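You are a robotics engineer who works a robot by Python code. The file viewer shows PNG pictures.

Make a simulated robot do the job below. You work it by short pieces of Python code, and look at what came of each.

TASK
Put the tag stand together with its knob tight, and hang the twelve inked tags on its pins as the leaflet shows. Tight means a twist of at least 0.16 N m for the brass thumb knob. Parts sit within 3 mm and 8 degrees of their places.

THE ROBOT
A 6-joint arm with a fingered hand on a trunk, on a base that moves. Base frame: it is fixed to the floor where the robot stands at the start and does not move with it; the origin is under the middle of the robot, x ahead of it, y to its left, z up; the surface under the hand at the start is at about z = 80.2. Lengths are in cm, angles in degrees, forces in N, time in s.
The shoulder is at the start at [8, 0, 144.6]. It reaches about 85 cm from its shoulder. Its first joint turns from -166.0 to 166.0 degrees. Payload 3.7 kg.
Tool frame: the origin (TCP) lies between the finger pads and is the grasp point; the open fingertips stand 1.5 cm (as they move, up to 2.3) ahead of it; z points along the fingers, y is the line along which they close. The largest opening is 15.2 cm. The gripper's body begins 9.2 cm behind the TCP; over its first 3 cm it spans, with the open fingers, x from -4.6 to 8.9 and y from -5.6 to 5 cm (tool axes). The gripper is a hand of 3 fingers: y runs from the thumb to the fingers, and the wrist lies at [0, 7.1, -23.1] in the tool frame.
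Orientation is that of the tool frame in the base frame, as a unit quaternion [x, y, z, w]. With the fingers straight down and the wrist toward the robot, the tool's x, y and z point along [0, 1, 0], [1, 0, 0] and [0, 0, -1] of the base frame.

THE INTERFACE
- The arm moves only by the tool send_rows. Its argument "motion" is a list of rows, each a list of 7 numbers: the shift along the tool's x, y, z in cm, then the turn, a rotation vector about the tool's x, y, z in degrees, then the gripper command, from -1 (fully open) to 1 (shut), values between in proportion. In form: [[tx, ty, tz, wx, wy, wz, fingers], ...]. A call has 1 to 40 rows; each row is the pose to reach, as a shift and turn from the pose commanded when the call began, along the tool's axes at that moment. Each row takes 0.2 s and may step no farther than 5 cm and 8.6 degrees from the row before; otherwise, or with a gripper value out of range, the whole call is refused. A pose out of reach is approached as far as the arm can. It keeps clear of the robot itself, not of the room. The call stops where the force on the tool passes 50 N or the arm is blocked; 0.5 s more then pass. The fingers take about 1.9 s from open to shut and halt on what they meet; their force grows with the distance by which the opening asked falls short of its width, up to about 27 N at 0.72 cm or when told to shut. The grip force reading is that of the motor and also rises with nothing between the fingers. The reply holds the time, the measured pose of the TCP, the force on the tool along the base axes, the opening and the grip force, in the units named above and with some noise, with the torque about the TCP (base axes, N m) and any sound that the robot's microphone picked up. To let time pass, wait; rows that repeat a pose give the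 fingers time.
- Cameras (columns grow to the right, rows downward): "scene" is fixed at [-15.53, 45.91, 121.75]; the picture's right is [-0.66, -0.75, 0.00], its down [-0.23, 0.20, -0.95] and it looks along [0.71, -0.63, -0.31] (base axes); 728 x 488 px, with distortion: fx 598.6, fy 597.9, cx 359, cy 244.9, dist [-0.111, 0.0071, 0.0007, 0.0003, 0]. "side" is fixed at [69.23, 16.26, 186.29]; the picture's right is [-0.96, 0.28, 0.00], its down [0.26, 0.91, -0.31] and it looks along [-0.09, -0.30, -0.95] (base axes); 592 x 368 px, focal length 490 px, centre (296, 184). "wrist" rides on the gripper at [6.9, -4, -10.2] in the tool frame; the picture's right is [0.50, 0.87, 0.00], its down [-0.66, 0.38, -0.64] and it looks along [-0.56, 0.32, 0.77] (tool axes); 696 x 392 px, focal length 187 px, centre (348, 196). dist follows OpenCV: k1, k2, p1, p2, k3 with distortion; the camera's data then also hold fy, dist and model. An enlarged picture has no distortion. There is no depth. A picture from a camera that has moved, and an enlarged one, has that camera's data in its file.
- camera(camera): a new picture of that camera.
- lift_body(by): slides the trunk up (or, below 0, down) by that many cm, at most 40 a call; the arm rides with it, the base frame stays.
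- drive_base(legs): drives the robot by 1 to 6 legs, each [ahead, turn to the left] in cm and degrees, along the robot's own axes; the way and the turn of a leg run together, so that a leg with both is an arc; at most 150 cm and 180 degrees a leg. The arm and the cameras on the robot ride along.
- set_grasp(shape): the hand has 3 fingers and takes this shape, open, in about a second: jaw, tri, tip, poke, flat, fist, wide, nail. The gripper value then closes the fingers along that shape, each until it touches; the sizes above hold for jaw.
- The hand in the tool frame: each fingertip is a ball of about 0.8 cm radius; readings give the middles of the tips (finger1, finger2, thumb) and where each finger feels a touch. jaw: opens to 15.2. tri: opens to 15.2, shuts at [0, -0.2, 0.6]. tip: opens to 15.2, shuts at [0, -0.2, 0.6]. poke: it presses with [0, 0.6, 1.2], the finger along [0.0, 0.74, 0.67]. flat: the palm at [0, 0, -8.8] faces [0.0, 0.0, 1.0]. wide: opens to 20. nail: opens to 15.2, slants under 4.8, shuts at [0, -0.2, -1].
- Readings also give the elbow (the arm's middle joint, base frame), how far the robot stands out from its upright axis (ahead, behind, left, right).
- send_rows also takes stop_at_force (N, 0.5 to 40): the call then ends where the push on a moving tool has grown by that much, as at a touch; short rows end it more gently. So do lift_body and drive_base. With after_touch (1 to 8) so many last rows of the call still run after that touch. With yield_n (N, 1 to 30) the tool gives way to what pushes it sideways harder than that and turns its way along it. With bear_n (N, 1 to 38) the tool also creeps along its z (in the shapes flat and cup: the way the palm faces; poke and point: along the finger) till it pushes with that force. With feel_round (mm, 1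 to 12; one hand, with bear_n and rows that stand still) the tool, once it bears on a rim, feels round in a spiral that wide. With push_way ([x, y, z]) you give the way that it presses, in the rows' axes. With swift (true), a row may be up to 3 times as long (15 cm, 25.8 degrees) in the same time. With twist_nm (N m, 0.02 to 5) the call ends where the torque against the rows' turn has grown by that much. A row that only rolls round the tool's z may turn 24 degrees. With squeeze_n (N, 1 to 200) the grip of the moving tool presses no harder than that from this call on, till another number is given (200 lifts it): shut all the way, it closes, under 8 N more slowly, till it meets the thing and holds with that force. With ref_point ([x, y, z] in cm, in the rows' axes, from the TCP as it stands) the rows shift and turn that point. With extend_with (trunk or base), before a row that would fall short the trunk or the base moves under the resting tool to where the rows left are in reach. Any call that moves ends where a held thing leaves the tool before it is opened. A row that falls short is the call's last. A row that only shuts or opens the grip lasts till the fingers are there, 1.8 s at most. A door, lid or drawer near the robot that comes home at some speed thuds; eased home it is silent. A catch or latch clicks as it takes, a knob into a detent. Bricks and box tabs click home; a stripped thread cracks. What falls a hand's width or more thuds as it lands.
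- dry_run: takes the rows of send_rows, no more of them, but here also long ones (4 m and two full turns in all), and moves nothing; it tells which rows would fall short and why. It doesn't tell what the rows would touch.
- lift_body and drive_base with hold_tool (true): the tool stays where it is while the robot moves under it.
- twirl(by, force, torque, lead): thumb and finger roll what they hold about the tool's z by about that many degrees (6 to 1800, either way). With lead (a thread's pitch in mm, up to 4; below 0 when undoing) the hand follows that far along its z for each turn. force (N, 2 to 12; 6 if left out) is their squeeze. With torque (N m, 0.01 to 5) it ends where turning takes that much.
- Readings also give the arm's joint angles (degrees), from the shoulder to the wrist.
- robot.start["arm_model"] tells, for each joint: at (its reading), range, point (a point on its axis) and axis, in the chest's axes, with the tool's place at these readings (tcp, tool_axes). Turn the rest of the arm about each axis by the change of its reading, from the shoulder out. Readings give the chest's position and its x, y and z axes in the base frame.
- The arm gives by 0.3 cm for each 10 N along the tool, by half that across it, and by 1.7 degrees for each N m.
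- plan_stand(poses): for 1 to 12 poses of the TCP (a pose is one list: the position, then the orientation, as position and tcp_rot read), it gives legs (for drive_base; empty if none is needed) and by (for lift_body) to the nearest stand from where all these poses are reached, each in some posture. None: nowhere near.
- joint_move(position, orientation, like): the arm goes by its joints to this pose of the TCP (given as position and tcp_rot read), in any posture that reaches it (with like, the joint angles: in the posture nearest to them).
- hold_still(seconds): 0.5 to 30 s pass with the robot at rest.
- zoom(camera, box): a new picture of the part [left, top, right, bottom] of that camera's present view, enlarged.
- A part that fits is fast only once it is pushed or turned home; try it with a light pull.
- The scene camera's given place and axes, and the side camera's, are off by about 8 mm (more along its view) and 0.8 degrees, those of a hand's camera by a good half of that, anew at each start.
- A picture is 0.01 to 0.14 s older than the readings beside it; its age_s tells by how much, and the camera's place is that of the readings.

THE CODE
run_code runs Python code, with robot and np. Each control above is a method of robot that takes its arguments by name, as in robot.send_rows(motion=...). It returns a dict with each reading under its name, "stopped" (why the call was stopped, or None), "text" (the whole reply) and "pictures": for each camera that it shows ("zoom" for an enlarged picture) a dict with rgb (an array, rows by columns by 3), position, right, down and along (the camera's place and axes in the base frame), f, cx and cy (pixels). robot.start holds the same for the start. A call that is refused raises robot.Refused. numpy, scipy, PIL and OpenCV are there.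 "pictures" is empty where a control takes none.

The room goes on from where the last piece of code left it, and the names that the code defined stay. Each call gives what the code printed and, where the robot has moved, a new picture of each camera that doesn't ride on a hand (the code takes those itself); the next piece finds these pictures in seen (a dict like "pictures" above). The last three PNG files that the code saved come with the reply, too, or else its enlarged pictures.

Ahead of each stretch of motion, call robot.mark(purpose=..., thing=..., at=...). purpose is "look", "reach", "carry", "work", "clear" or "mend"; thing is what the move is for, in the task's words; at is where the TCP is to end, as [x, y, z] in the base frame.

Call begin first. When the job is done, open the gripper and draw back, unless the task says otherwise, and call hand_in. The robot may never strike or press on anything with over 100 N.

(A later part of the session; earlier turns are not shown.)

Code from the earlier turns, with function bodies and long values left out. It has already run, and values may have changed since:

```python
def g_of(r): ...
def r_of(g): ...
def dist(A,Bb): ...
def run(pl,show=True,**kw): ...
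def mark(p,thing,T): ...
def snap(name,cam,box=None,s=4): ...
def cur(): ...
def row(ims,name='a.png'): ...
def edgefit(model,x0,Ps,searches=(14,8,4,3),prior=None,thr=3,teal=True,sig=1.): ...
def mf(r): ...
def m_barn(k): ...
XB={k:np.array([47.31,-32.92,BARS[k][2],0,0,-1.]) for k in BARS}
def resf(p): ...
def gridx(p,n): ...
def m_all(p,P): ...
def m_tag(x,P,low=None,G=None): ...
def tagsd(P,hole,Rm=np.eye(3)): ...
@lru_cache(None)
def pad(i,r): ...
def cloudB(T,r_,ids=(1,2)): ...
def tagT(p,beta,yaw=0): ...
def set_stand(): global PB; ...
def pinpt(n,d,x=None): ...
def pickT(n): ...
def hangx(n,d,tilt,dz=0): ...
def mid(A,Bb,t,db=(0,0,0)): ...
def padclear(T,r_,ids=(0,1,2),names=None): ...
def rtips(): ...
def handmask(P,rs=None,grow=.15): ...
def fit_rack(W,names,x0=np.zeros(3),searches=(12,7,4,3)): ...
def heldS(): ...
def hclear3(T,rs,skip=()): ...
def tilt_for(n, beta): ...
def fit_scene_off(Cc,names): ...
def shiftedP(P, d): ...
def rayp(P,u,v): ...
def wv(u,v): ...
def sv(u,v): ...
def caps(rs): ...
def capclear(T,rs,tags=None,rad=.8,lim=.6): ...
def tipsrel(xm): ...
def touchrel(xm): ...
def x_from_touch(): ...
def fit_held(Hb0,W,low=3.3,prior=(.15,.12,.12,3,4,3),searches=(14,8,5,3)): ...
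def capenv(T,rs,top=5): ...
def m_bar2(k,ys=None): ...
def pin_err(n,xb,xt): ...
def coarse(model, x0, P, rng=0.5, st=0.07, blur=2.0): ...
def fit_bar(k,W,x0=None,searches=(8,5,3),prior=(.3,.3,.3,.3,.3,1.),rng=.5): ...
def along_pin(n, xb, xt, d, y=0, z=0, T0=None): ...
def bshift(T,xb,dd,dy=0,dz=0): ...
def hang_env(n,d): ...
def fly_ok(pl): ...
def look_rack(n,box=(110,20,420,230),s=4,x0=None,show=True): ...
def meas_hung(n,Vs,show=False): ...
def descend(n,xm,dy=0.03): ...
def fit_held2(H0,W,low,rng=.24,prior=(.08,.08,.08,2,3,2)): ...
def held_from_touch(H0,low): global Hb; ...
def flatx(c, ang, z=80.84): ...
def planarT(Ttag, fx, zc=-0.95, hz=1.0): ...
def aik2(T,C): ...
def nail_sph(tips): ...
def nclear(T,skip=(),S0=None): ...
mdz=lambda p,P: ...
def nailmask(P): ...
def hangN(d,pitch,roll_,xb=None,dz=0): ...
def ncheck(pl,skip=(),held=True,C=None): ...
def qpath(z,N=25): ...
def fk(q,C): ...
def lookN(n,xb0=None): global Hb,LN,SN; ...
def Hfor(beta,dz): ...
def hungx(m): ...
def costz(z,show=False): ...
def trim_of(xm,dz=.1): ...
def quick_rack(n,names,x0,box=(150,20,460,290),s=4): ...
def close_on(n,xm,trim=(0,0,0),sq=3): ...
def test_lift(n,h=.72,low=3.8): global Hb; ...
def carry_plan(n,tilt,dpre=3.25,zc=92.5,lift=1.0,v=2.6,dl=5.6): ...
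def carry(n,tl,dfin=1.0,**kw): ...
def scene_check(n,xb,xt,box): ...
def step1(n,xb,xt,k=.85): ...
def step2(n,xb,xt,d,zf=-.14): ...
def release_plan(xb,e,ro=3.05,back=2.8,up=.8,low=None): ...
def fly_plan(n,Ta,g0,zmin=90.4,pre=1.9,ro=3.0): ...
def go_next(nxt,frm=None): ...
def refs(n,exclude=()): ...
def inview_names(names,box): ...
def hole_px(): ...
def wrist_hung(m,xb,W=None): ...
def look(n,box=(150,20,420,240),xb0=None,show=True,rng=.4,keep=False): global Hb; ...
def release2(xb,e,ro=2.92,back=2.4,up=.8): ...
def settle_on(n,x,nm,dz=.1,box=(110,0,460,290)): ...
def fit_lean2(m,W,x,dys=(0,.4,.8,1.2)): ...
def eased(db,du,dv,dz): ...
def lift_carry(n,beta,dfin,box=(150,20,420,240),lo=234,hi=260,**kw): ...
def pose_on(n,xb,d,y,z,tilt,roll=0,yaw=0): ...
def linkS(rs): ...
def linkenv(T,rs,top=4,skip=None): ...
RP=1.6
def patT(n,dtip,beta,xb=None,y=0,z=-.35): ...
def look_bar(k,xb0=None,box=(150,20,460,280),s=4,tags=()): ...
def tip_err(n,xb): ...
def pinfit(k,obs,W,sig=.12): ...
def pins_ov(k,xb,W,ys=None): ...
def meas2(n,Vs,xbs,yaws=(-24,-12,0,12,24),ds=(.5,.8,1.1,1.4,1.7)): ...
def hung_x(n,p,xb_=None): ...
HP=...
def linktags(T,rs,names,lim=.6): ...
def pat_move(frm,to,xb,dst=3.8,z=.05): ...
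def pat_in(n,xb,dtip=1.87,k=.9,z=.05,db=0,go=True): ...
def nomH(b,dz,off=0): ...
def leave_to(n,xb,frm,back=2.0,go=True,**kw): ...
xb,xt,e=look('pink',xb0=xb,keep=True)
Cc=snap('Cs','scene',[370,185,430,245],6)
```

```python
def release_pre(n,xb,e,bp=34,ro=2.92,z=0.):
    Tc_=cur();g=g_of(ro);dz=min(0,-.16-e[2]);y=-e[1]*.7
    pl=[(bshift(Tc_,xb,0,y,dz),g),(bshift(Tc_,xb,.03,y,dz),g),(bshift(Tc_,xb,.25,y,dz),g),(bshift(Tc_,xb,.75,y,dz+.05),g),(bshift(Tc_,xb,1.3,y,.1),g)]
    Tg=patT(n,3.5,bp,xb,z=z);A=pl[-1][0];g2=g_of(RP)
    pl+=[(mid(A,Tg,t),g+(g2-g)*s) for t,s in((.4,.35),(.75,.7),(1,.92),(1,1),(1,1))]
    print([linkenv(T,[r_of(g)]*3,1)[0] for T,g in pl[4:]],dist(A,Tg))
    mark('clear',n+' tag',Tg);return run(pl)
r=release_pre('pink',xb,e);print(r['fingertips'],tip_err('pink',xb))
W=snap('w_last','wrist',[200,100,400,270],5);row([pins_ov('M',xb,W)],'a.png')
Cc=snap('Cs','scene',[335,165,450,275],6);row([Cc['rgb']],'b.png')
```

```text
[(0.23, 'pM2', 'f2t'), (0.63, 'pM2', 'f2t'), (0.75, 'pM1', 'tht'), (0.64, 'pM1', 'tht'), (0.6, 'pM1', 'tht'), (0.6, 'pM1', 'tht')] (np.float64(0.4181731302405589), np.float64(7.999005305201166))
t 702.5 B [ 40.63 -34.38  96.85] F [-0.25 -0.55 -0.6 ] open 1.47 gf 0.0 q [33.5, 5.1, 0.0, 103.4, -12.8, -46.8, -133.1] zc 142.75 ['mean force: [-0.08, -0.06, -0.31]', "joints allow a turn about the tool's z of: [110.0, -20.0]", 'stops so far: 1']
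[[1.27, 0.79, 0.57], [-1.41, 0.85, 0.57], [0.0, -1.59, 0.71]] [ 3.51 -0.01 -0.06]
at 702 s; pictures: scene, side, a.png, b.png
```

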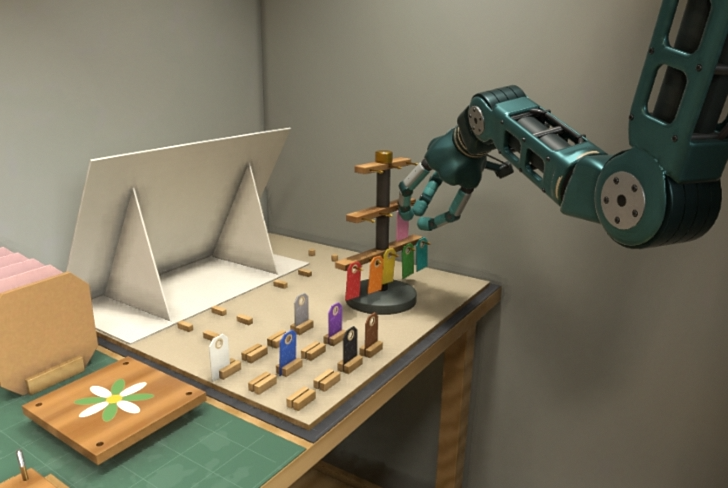

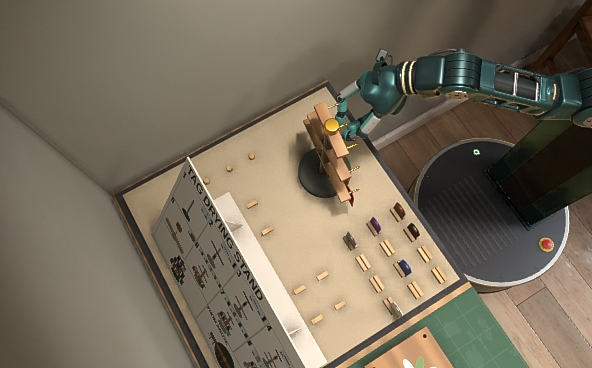

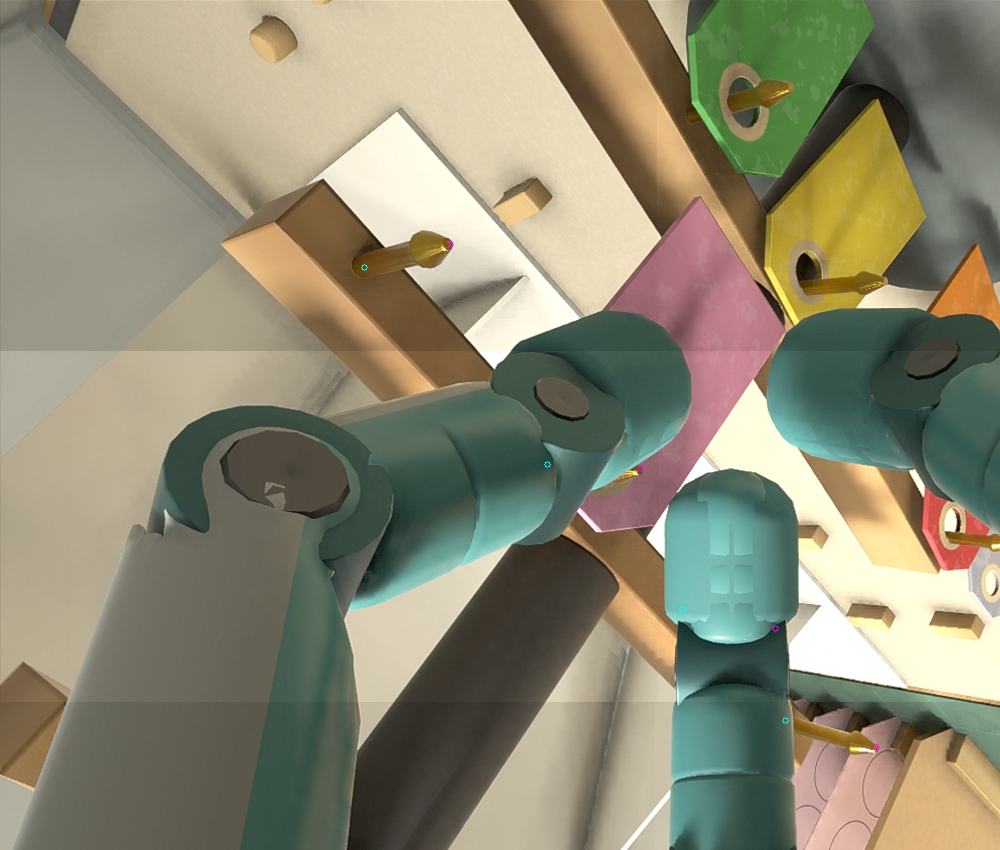

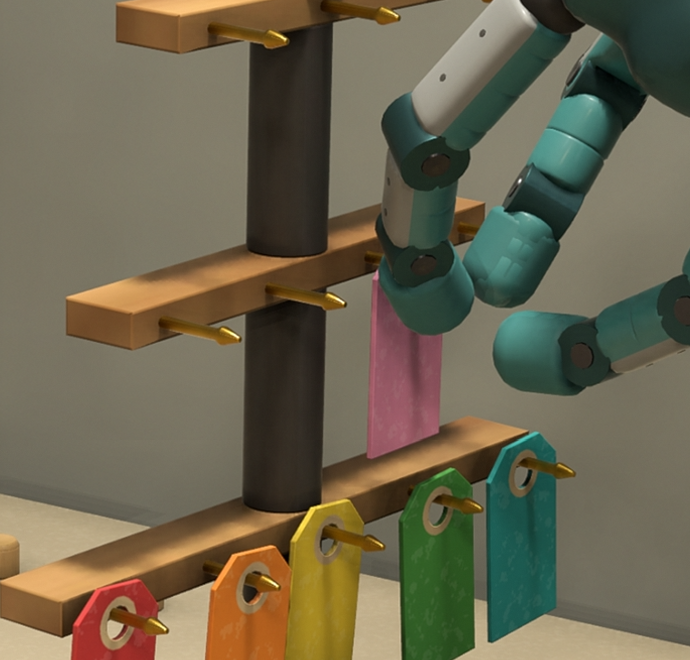

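```python
r=pat_in('pink',xb,1.33,z=-.05);print(tip_err('pink',xb))
W=snap('w_last','wrist',[200,100,400,270],5);row([pins_ov('M',xb,W)],'a.png');handmask(W,grow=0)
Cc=snap('Cs','scene',[335,165,450,275],6);row([Cc['rgb']],'b.png')
xsM,_=edgefit(m_barn('M'),XB['M'],[Cc],searches=(10,6,3,3),prior=[.15,.15,.15,.1,.1,.5]);print(xsM-XB['M'])
p,md=meas2('pink',[Cc],[xsM],yaws=(-8,0,8),ds=(.3,.5,.7))
```

```text
t 704.6 B [ 42.91 -34.45  96.83] F [0.37 0.21 0.  ] open 1.44 gf 0.1 q [31.6, 8.3, 0.0, 99.3, -15.2, -46.4, -130.4] zc 142.75 ["joints allow a turn about the tool's z of: [120.0, -20.0]", 'stops so far: 1']
None [[1.35, 0.79, 0.64], [-1.41, 0.85, 0.57], [0.0, -1.59, 0.71]]
[ 1.18  0.02 -0.16]
[-0.    0.   -0.05 -0.01 -0.01  0.82]
pink d,y,z,roll,tilt,yaw [ 0.31  0.   -0.29  0.96 -4.7   0.96] (69, 71, 0.56)
at 705 s; pictures: scene, side, a.png, b.png
```

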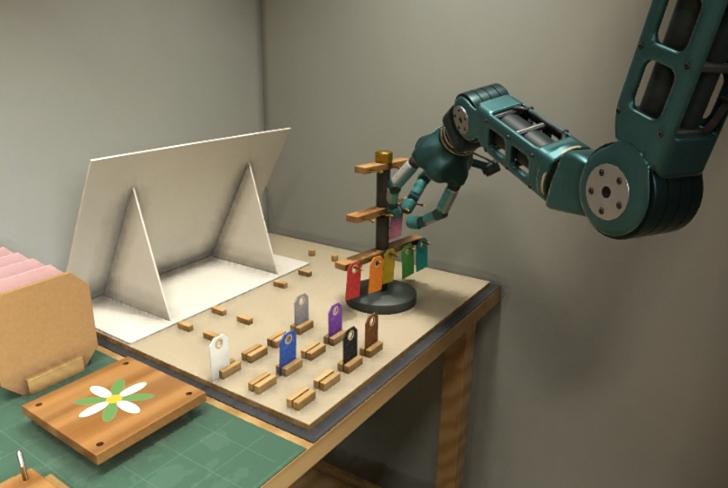

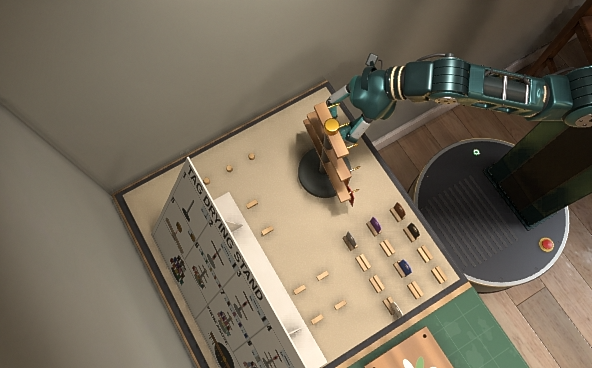

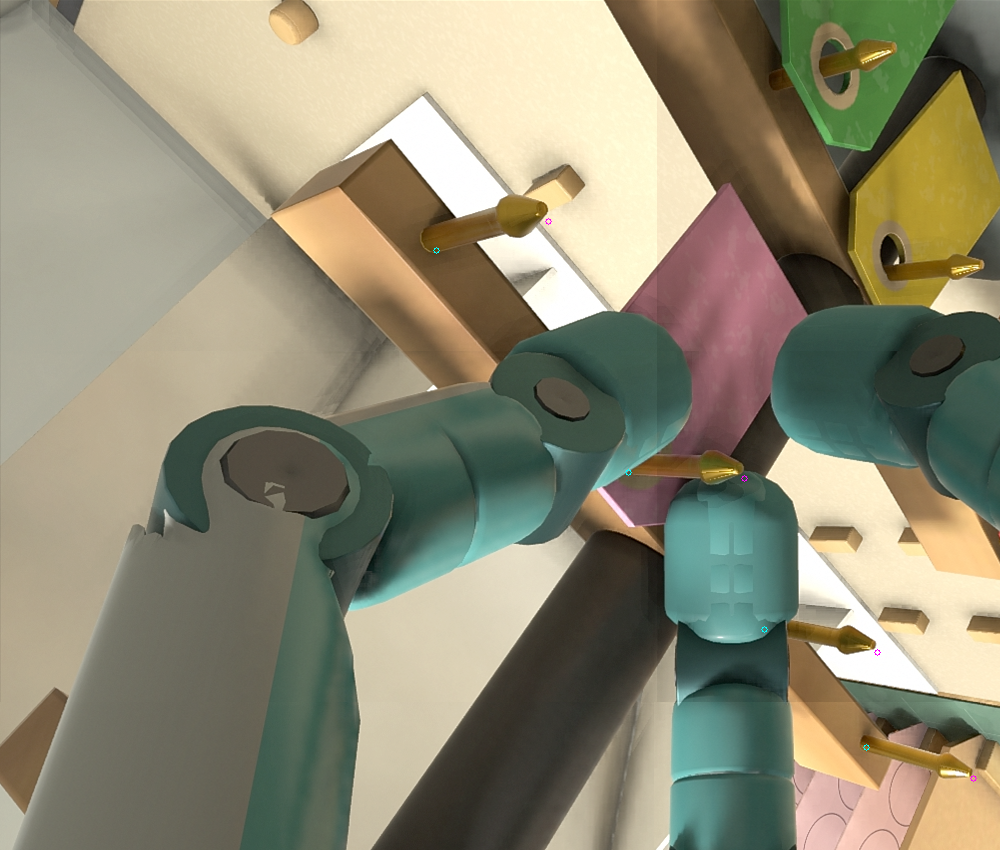

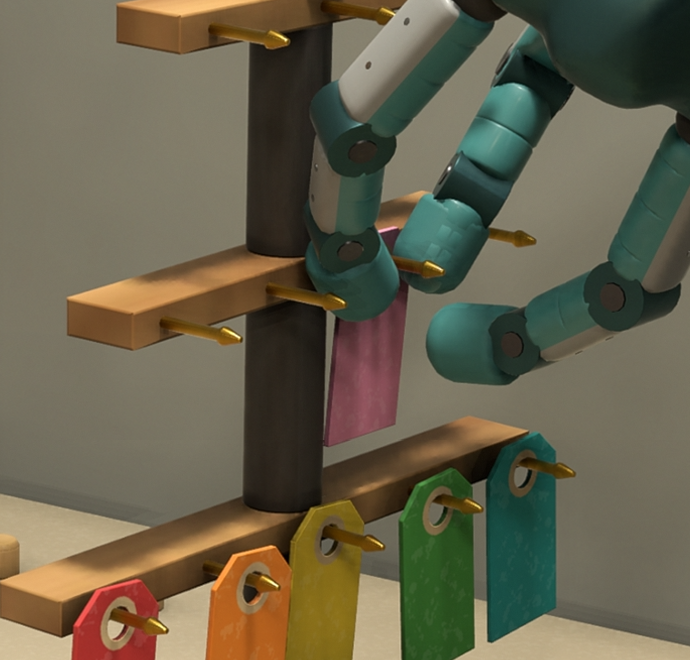

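```python
XB['M']=XB['M']+np.array([0,.05,0,0,0,.75]);set_stand()
HP['pink']=np.array([.35,0,-.28,0,0,0.]);hang_env('pink',.35)
r=leave_to('blue',xb,'pink',back=2.3)
x,xm=look_rack('blue')
```

```text
rows 13 unreach [] clear [(0.76, 'pM1', 'th', 0), (1.16, 'pM2', 'f2', 0), (1.33, 'pM2', 'th', 2), (1.43, 'pM3', 'f2', 2), (1.62, 'pM3', 'th', 4)]
  qmin [ -17.   -2.   89.  -48.  -69. -132.] qmax [ 32.   5. 108. -14. -48. -89.] maxstep [5. 2. 4. 5. 3. 5.]
rack clearance (0.85, 15)
[0.21, 0.22, 0.22, 0.6, 1.06, 1.66, 1.35, 1.9, 1.55, 2.17, 4.02, 6.13, 5.91, 4.99, 3.82, 3.08, 3.08]
t 708.2 B [42.27 -5.37 87.52] F [0.48 1.01 0.5 ] open 4.29 gf 0.1 q [-16.8, 5.4, 0.0, 88.8, -48.8, -69.0, -88.5] zc 142.75 ["joints allow a turn about the tool's z of: [290.0, -60.0]", 'stops so far: 1']
['grey', 'blue', 'purple', 'black', 'white'] [ 0.12  0.08 -0.01] (319, 336, 0.71) blue [ 0.03  0.04  0.    0.15 -0.16 -0.43] (106, 107, 0.37)
at 708 s; pictures: scene, side, a.png
```

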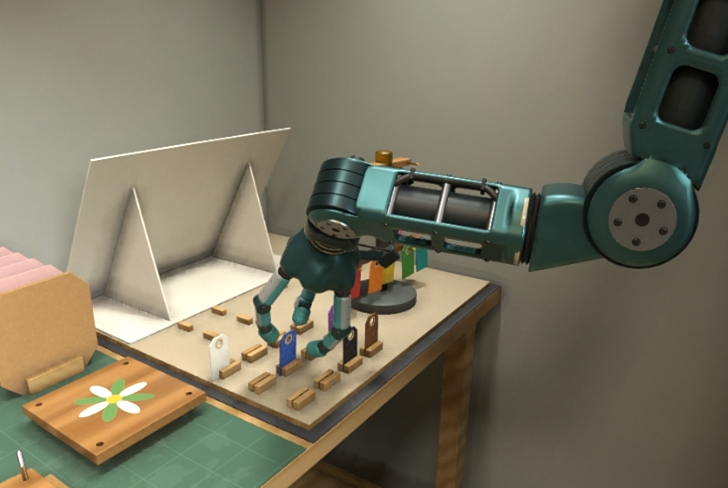

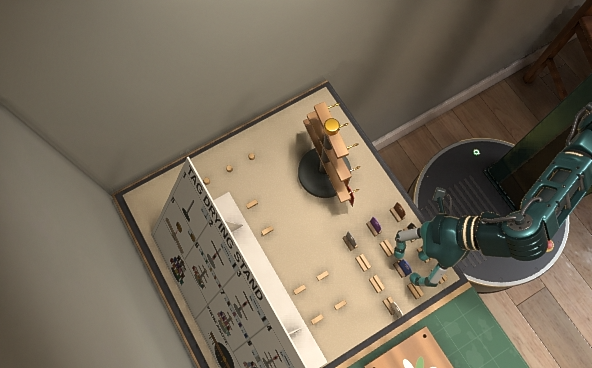

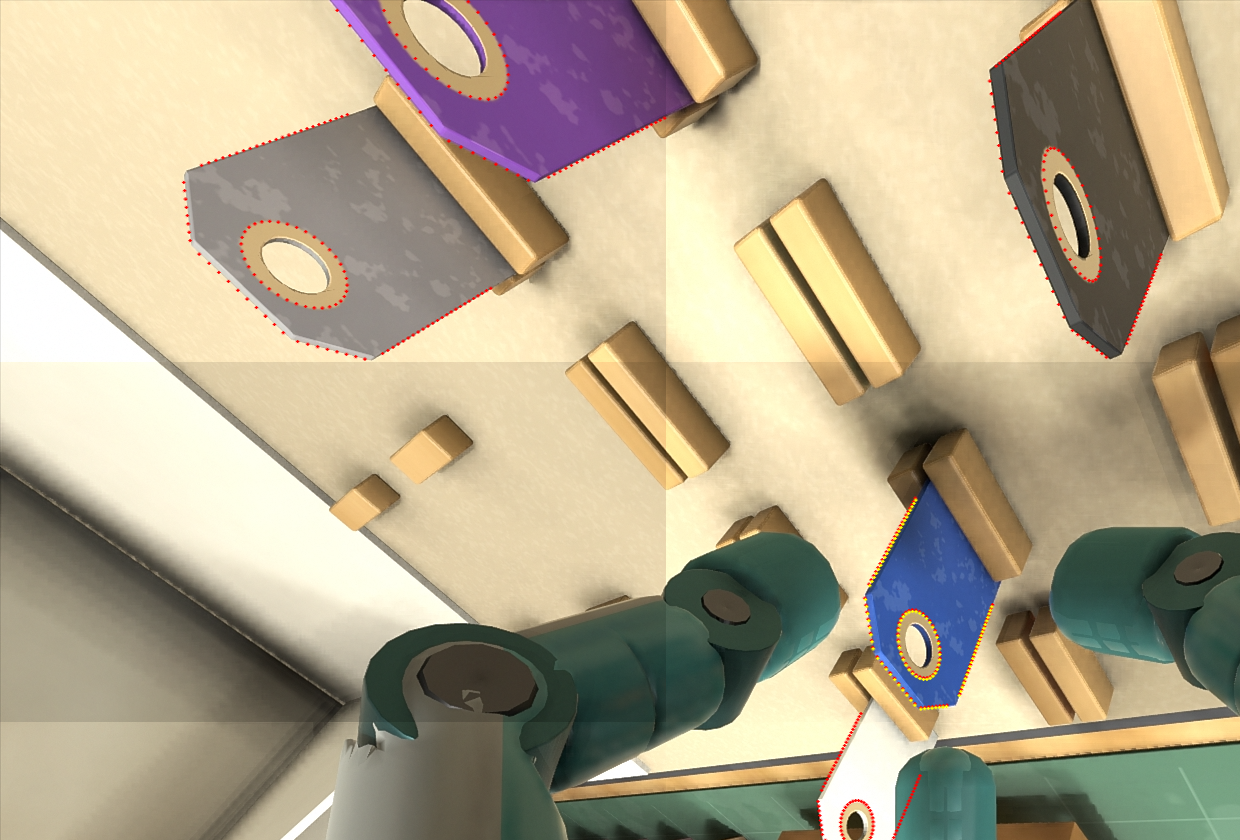

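```python
descend('blue',xm)
x,xm,tr=settle_on('blue',x,['blue','black','white','grey','purple'],dz=-.12)
```

```text
rows 8 unreach [] clear [(0.81, 'horange', 'f1', 6), (1.84, 'table', 'f1', 6), (2.48, 'hred', 'f2', 6), (2.69, 'hpink', 'f1', 4), (10.6, 'column', 'arm', 0)]
  qmin [-17.   6.  84. -50. -69. -88.] qmax [-17.   6.  88. -49. -66. -85.] maxstep [0. 0. 1. 0. 1. 1.]
t 710.0 B [42.27 -5.33 85.71] F [ 0.1  -0.03 -0.1 ] open 4.29 gf 0.1 q [-16.9, 5.5, 0.0, 84.9, -49.7, -66.2, -85.7] zc 142.75 ["joints allow a turn about the tool's z of: [280.0, -60.0]", 'stops so far: 1']
None
['blue', 'black', 'white', 'grey', 'purple']
[ 0.16  0.17 -0.01] (275, 314, 0.6) tag [-0.02 -0.01 -0.    0.   -0.25 -0.52] (91, 97, 0.34)
to trim [-0.01 -0.08 -0.09]
hole px [232.91 457.17]
at 710 s; pictures: scene, side, b.png
```

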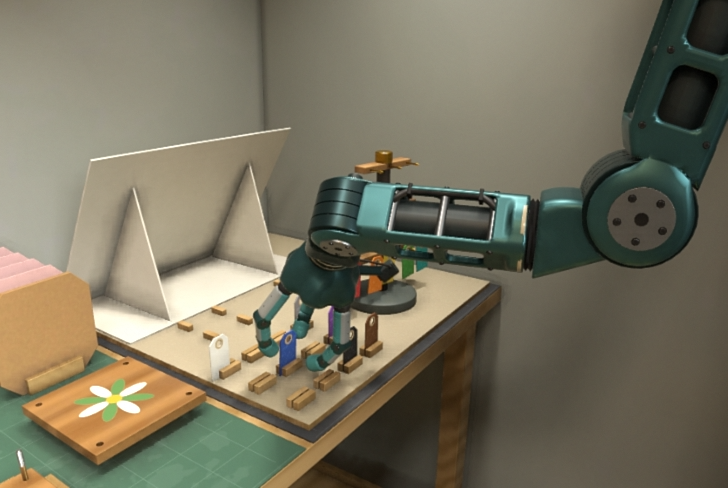

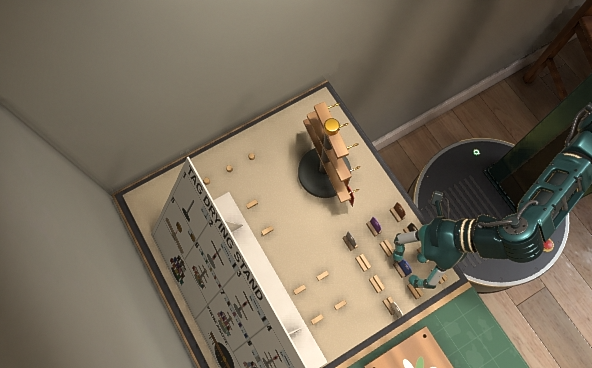

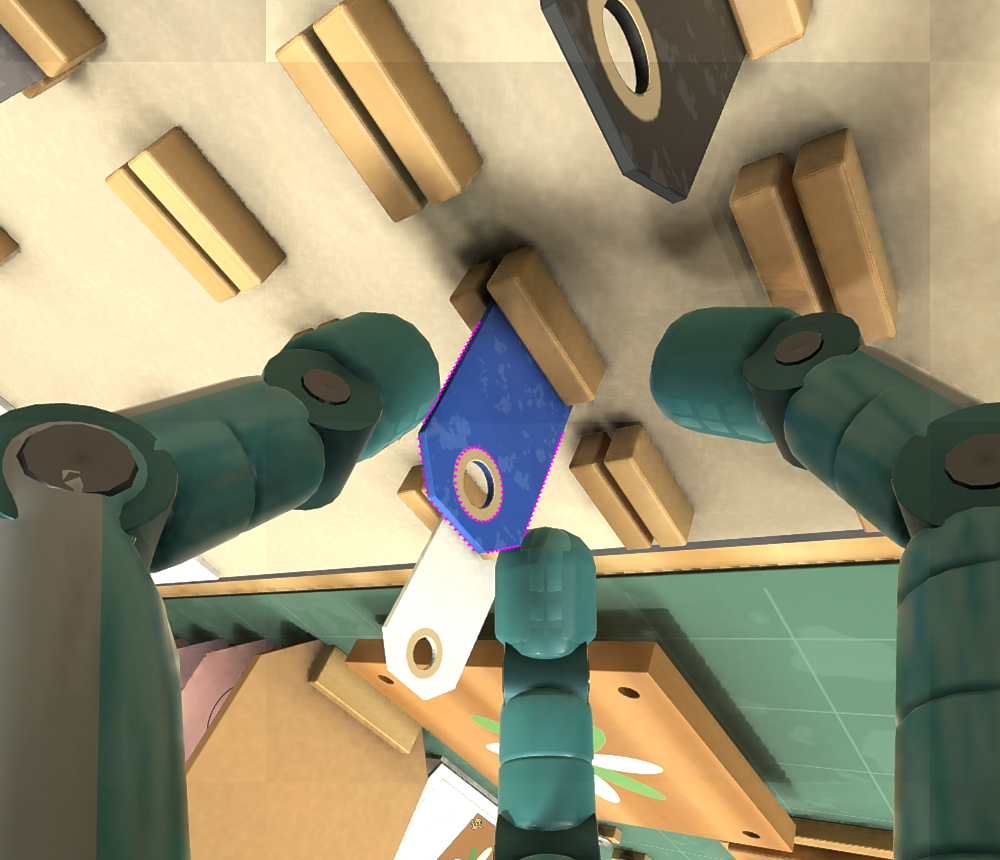

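```python
xt=close_on('blue',xm,trim=(.08,-.06,-.07));print(hole_px())
```

```text
t 711.0 az 118.4 B [42.33 -5.39 85.65] F [ 0.1  -0.03 -0.4 ] M [0.0, 0.03, -0.04] gf 2.9 r [2.12 2.56 2.64] None []
[None, [-1.9, 0.67, 0.51], [-0.29, -2.0, 0.6]] [[1.82, 1.09, 0.39], [-2.24, 1.24, 0.59], [0.03, -2.64, 0.56]]
touch depth 1.3104482671904336 1.251147367097487 before 1.455141376730526
hole [-1.35 -0.64  0.39] depth -1.490891420470195 [43.85 -5.19 85.71 -1.03 -4.06  0.06] (69, 72, 0.37)
[[-3.44 -0.08 -1.12]
 [-0.11  2.08 -0.21]
 [-0.13 -2.42 -0.26]] [None, [-0.14, 1.41, -0.14], [-0.16, -1.7, -0.3]]
[238.51 477.48]
at 711 s; pictures: scene, side, a.png
```

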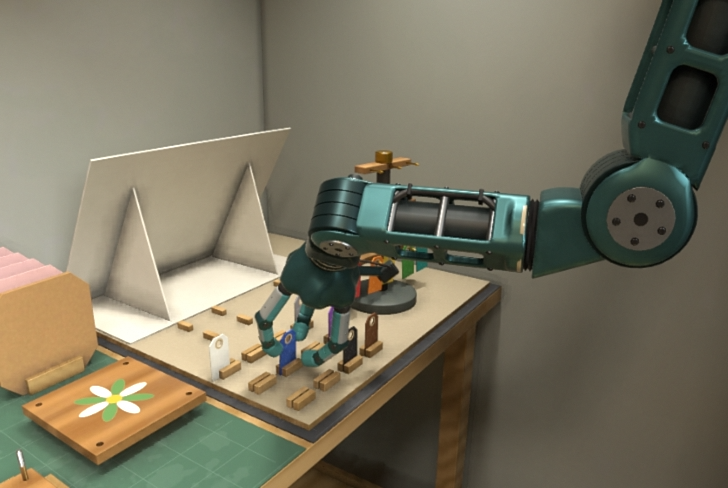

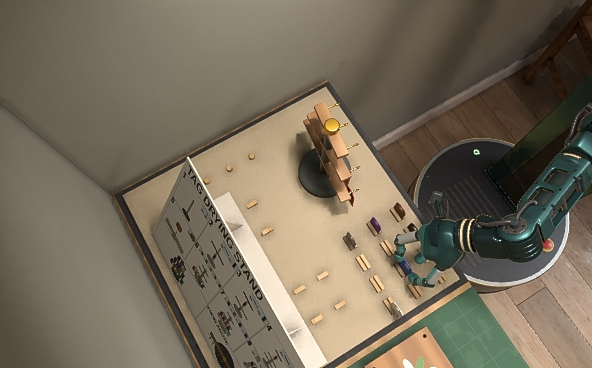

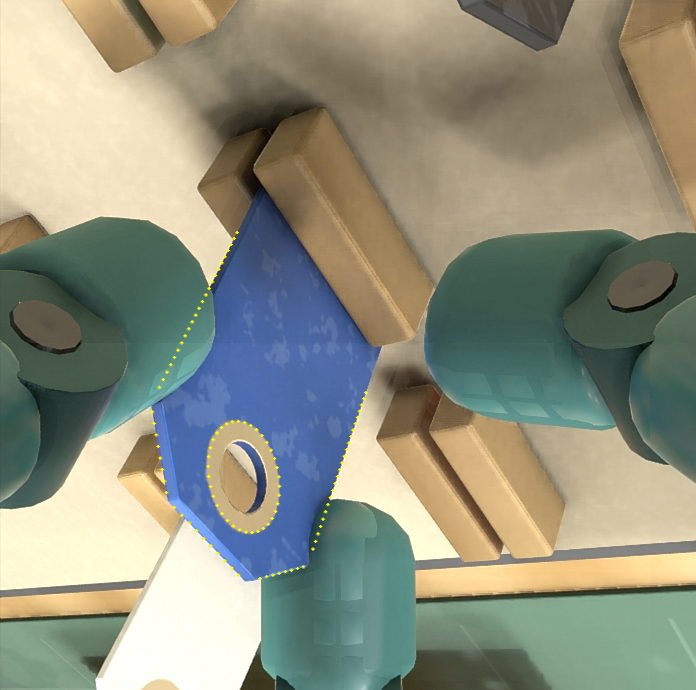

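```python
res=lift_carry('blue',24,1.45,lo=230)
if res:
    xb,xt,e=res;p=scene_check('blue',xb,xt,[325,175,440,275])
```

```text
t 712.0 az 118.4 B [42.33 -5.4  86.24] F [-0.02  0.32 -0.6 ] M [-0.02, -0.02, 0.01] gf 3.4 r [2.15 2.63 2.5 ] None []
[None, [-1.87, 0.83, 0.65], [-0.28, -1.95, 0.61]] [[1.89, 1.02, 0.4], [-2.3, 1.28, 0.61], [0.01, -2.5, 0.55]]
touch depth 1.2044675050769005 1.2174871130596427 apart 3.2028268763703105
hole [-1.31 -0.64  0.33] depth 1.4505241081514442 was 1.490891420470195 [43.71 -5.26 86.61 -0.46 -3.74 -0.67] (76, 79, 0.37)
[[-3.39 -0.2  -1.2 ]
 [-0.04  2.16 -0.27]
 [-0.09 -2.27 -0.29]] [None, [-0.16, 1.56, -0.36], [-0.11, -1.65, -0.35]]
hole px [238.51 477.48] [239.87 478.15]
tilt 5.75 [(0.13, 'pM2', 'thd'), (0.46, 'barM', 'tht'), (1.0, 'pS1', 'th2'), (1.11, 'spP', 'th4')]
rows 12 unreach [] clear [(0.46, 'pM2', 'th', 10), (0.6, 'pM3', 'held', 10), (1.04, 'pM3', 'f2', 10), (1.55, 'pM3', 'th', 7), (1.9, 'pS1', 'th', 10)]
  qmin [ -16.    1.   97.  -46.  -74. -125.] qmax [ 18.   6. 111. -26. -64. -95.] maxstep [5. 2. 4. 3. 1. 4.]
t 715.8 B [ 41.36 -25.64  96.45] F [-0.22 -0.04  0.2 ] open 3.46 gf 2.9 q [17.6, 5.8, 0.0, 107.1, -26.5, -64.1, -124.1] zc 142.75 ['touch: [-, [-2.02, 0.75, 0.64], [-0.32, -2.02, 0.55]]', "joints allow a turn about the tool's z of: [80.0, -30.0]", 'stops so far: 1']
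[None, [-2.02, 0.75, 0.64], [-0.32, -2.02, 0.55]] [[1.89, 1.02, 0.4], [-2.3, 1.28, 0.61], [0.01, -2.5, 0.55]]
bar [-0.05  0.02  0.03  0.12 -0.23  0.2 ] (200, 203, 0.49) tag (88, 90, 0.44) hole in hand [-1.33 -0.64  0.36] range 14.06 
 d,y,z [ 3.11 -0.06 -0.15] tag turn [-0.65 -4.58 -0.52]
scene: tag right/up of the wrist estimate [-0.04 -0.  ] (91, 91, 0.52) (91, 91, 0.53)
at 716 s; pictures: scene, side, a.png, b.png
```

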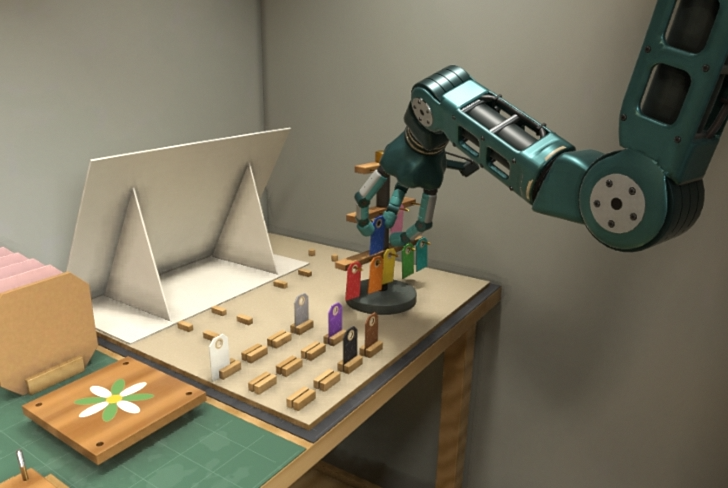

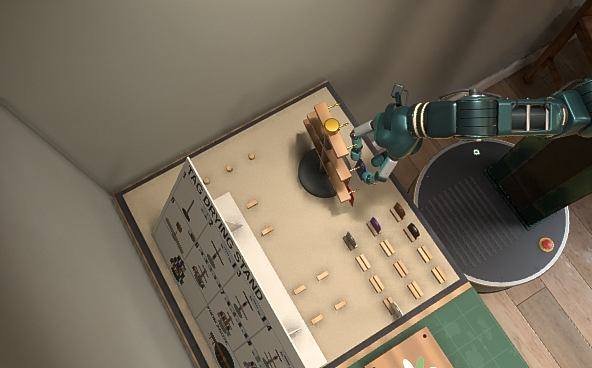

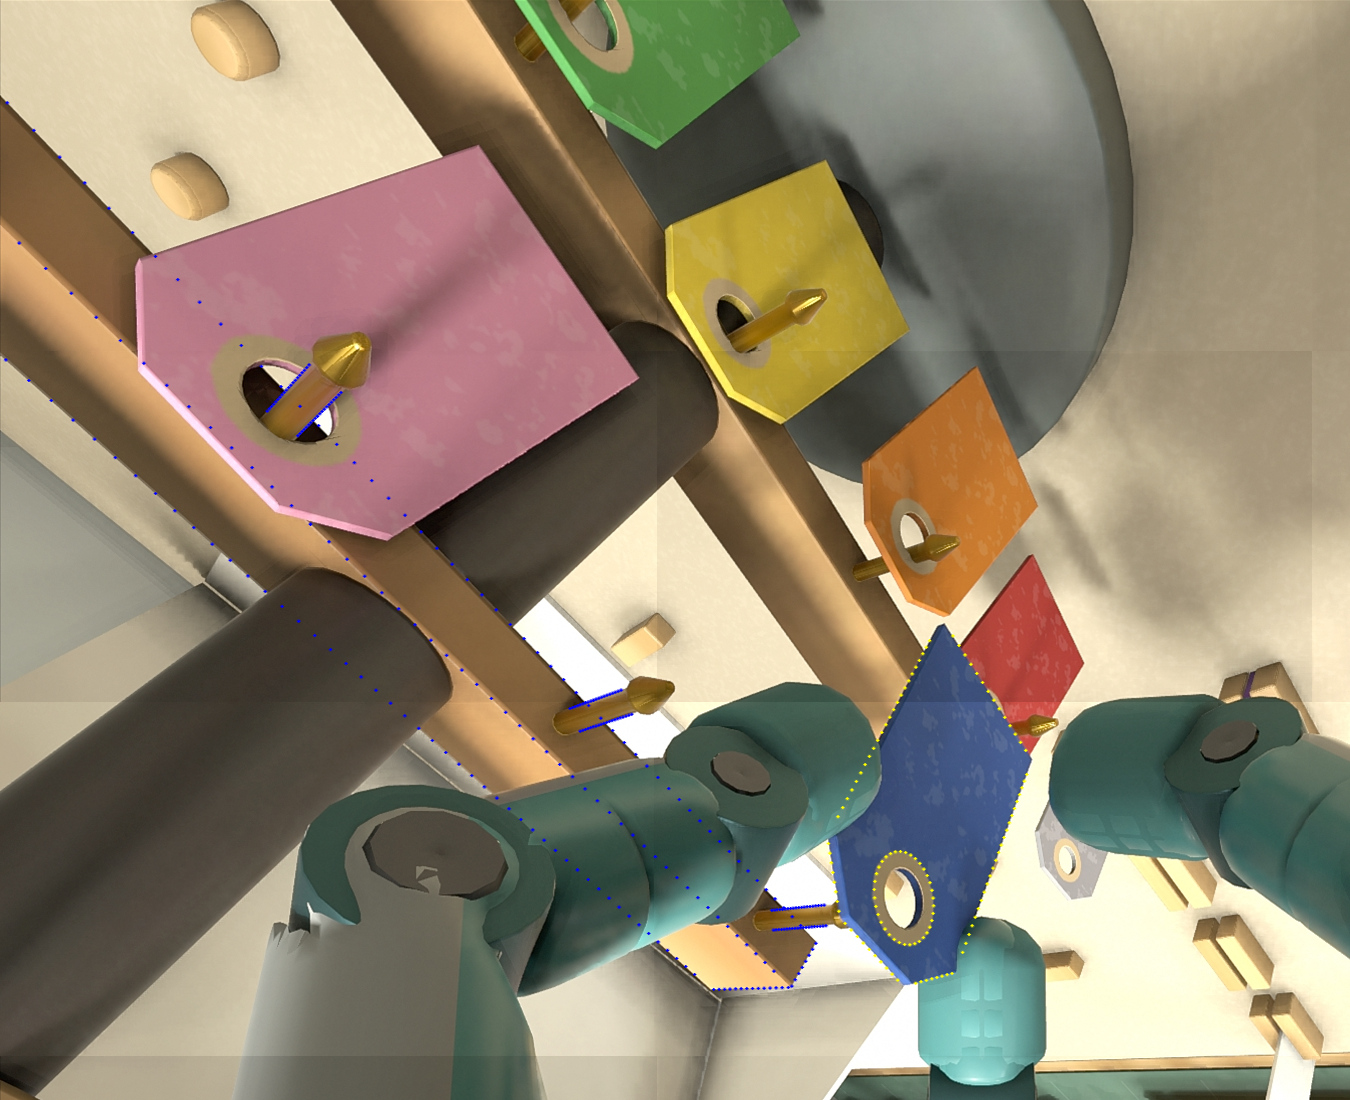

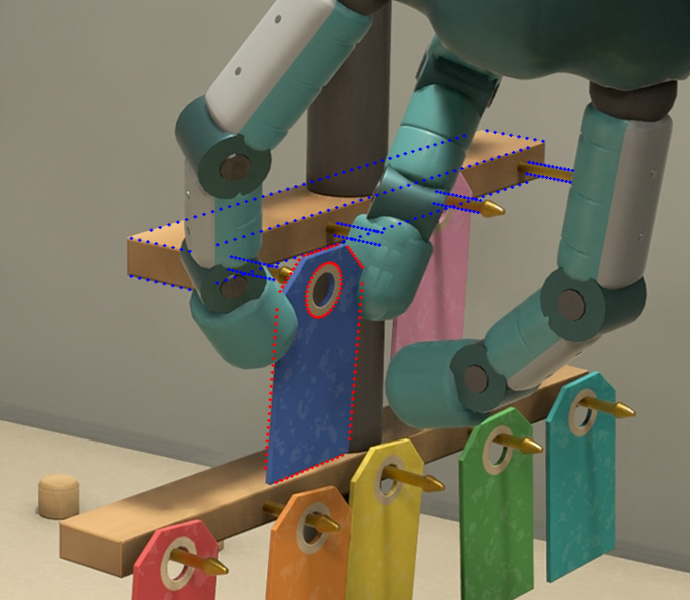

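```python
r=step1('blue',xb,xt)
xb,xt,e=look('blue',xb0=xb,keep=True)
Cc=snap('Cs','scene',[345,195,405,255],6);row([Cc['rgb']],'b.png')
```

```text
bar [ 0.03  0.05 -0.01 -0.02 -0.09  0.24] (195, 197, 0.44) tag (92, 97, 0.36) hole in hand [-1.33 -0.63  0.36] range 14.08 
 d,y,z [2.39 0.1  0.03] tag turn [-0.72 -4.57 -0.48]
at 717 s; pictures: scene, side, a.png, b.png
```

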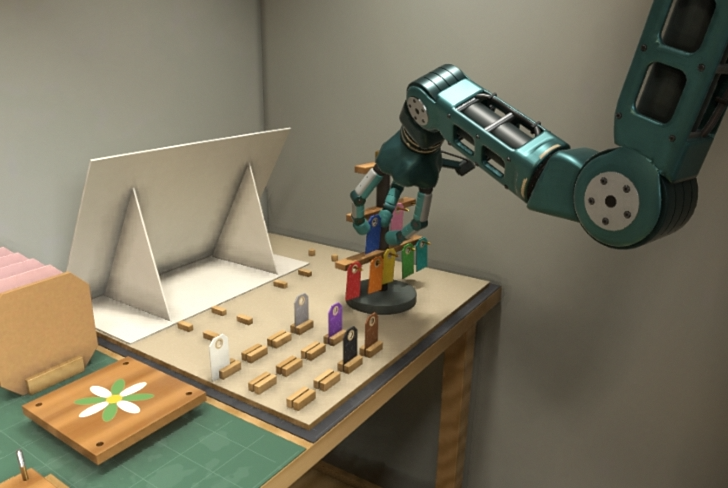

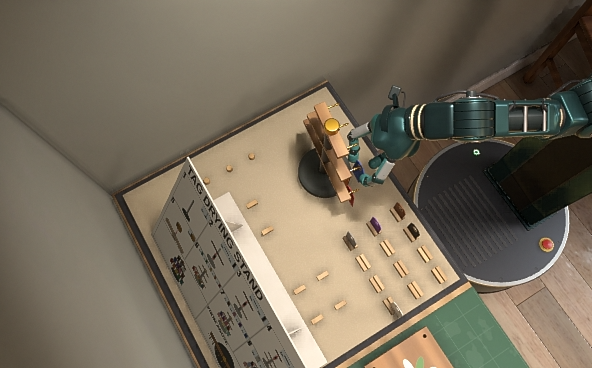

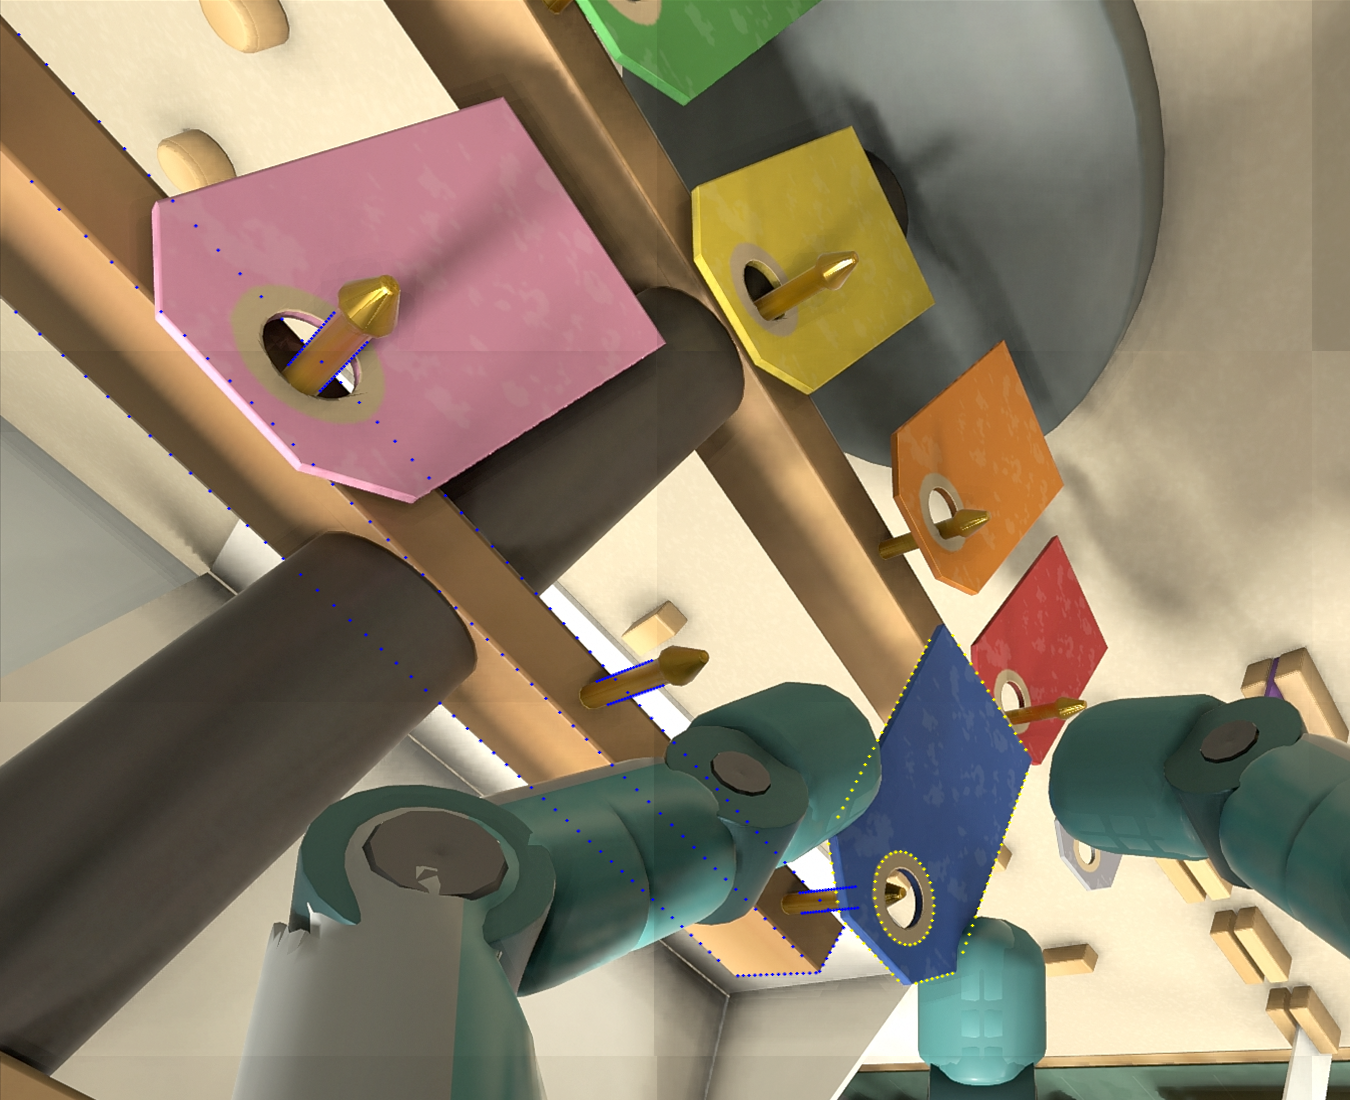

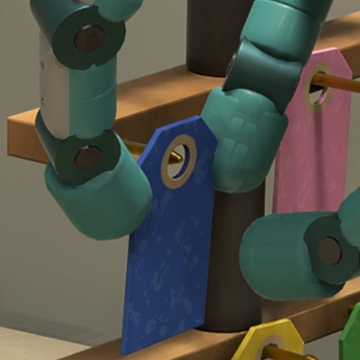

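```python
r=step2('blue',xb,xt,1.42)
xb,xt,e=look('blue',xb0=xb,keep=True)
Cc=snap('Cs','scene',[345,195,405,255],6);row([Cc['rgb']],'b.png')
```

```text
t 718.9 B [ 43.27 -25.84  96.39] F [ 0.49 -0.86  0.5 ] open 3.46 gf 3.4 q [16.9, 8.5, 0.0, 103.6, -27.2, -63.7, -123.1] zc 142.75 ['touch: [-, [-1.89, 0.82, 0.65], [-0.33, -2.03, 0.57]]', "joints allow a turn about the tool's z of: [80.0, -30.0]", 'stops so far: 1']
bar [-0.01  0.09  0.15 -0.01 -0.18  0.19] (182, 187, 0.4) tag (83, 86, 0.47) hole in hand [-1.33 -0.64  0.36] range 14.08 
 d,y,z [ 1.37  0.01 -0.11] tag turn [-0.59 -4.47 -0.39]
at 719 s; pictures: scene, side, a.png, b.png
```

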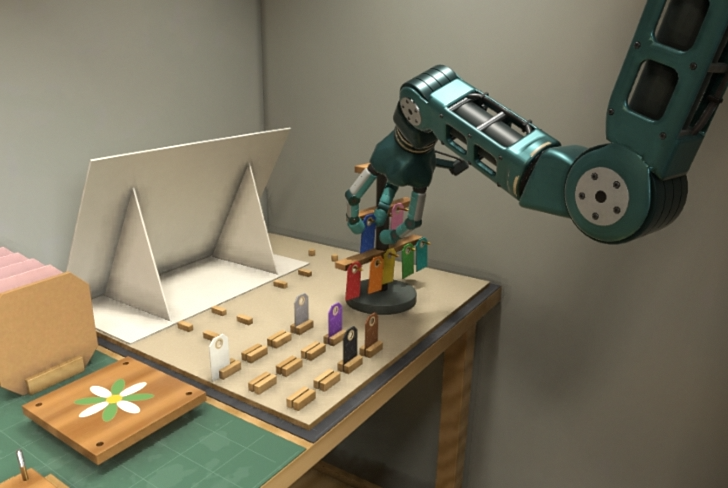

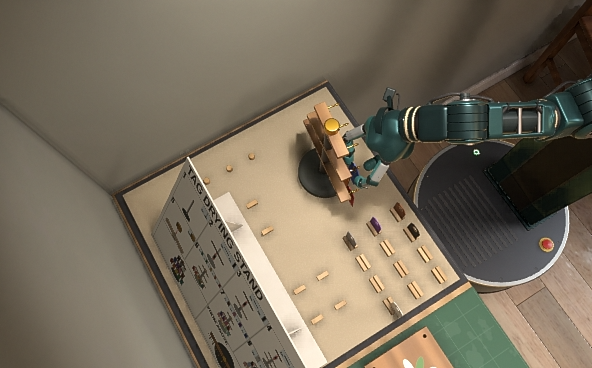

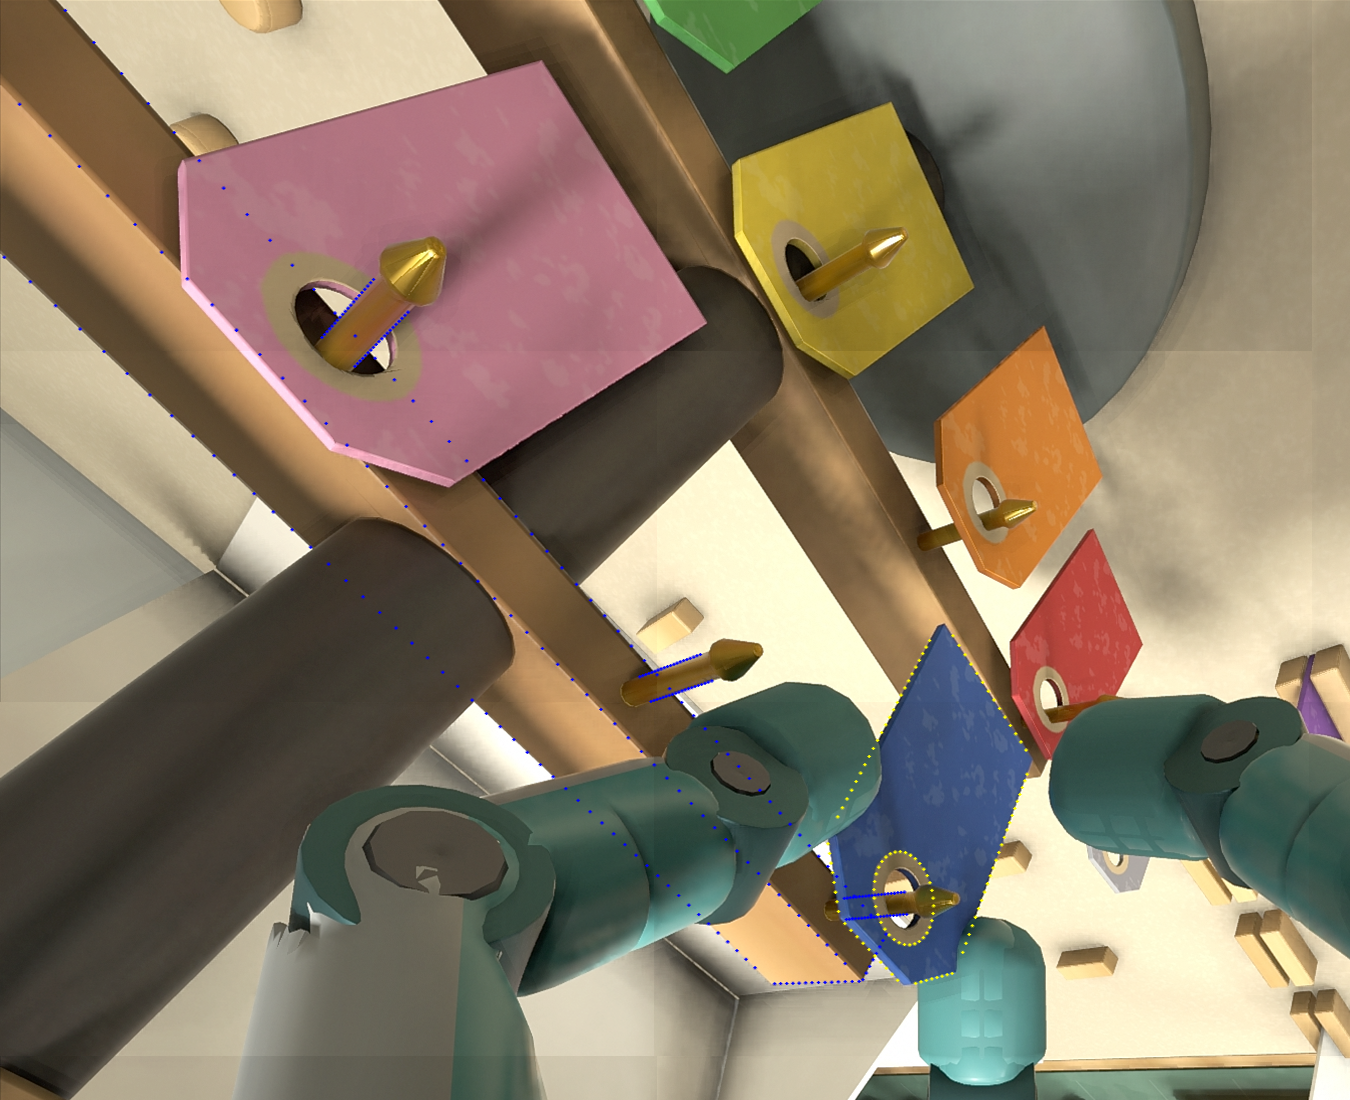

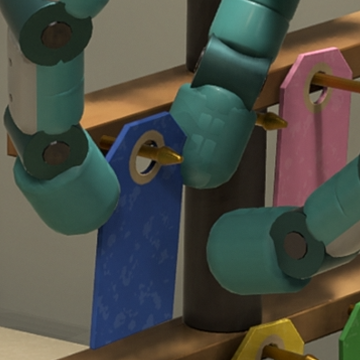

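```python
r=release_pre('blue',xb,e,bp=30);print(r['fingertips'],tip_err('blue',xb))
W=snap('w_last','wrist',[200,100,400,270],5);row([pins_ov('M',xb,W)],'a.png')
Cc=snap('Cs','scene',[335,165,450,275],6);row([Cc['rgb']],'b.png')
```

```text
[(0.29, 'pM2', 'tht'), (0.68, 'pM2', 'tht'), (0.81, 'pM3', 'tht'), (0.73, 'pM3', 'tht'), (0.69, 'pM3', 'tht'), (0.69, 'pM3', 'tht')] (np.float64(0.6447820452572486), np.float64(5.883459968641978))
t 722.6 B [ 41.37 -25.57  97.  ] F [ 0.89 -0.55  0.  ] open 1.54 gf 0.0 q [17.7, 2.1, 0.0, 109.7, -28.0, -58.5, -119.8] zc 142.75 ['mean force: [-0.05, -0.43, -0.04]', "joints allow a turn about the tool's z of: [80.0, -30.0]", 'stops so far: 1']
[[1.38, 0.73, 0.6], [-1.24, 0.64, 0.64], [0.02, -1.57, 0.6]] [ 3.78  0.03 -0.21]
at 723 s; pictures: scene, side, a.png, b.png
```

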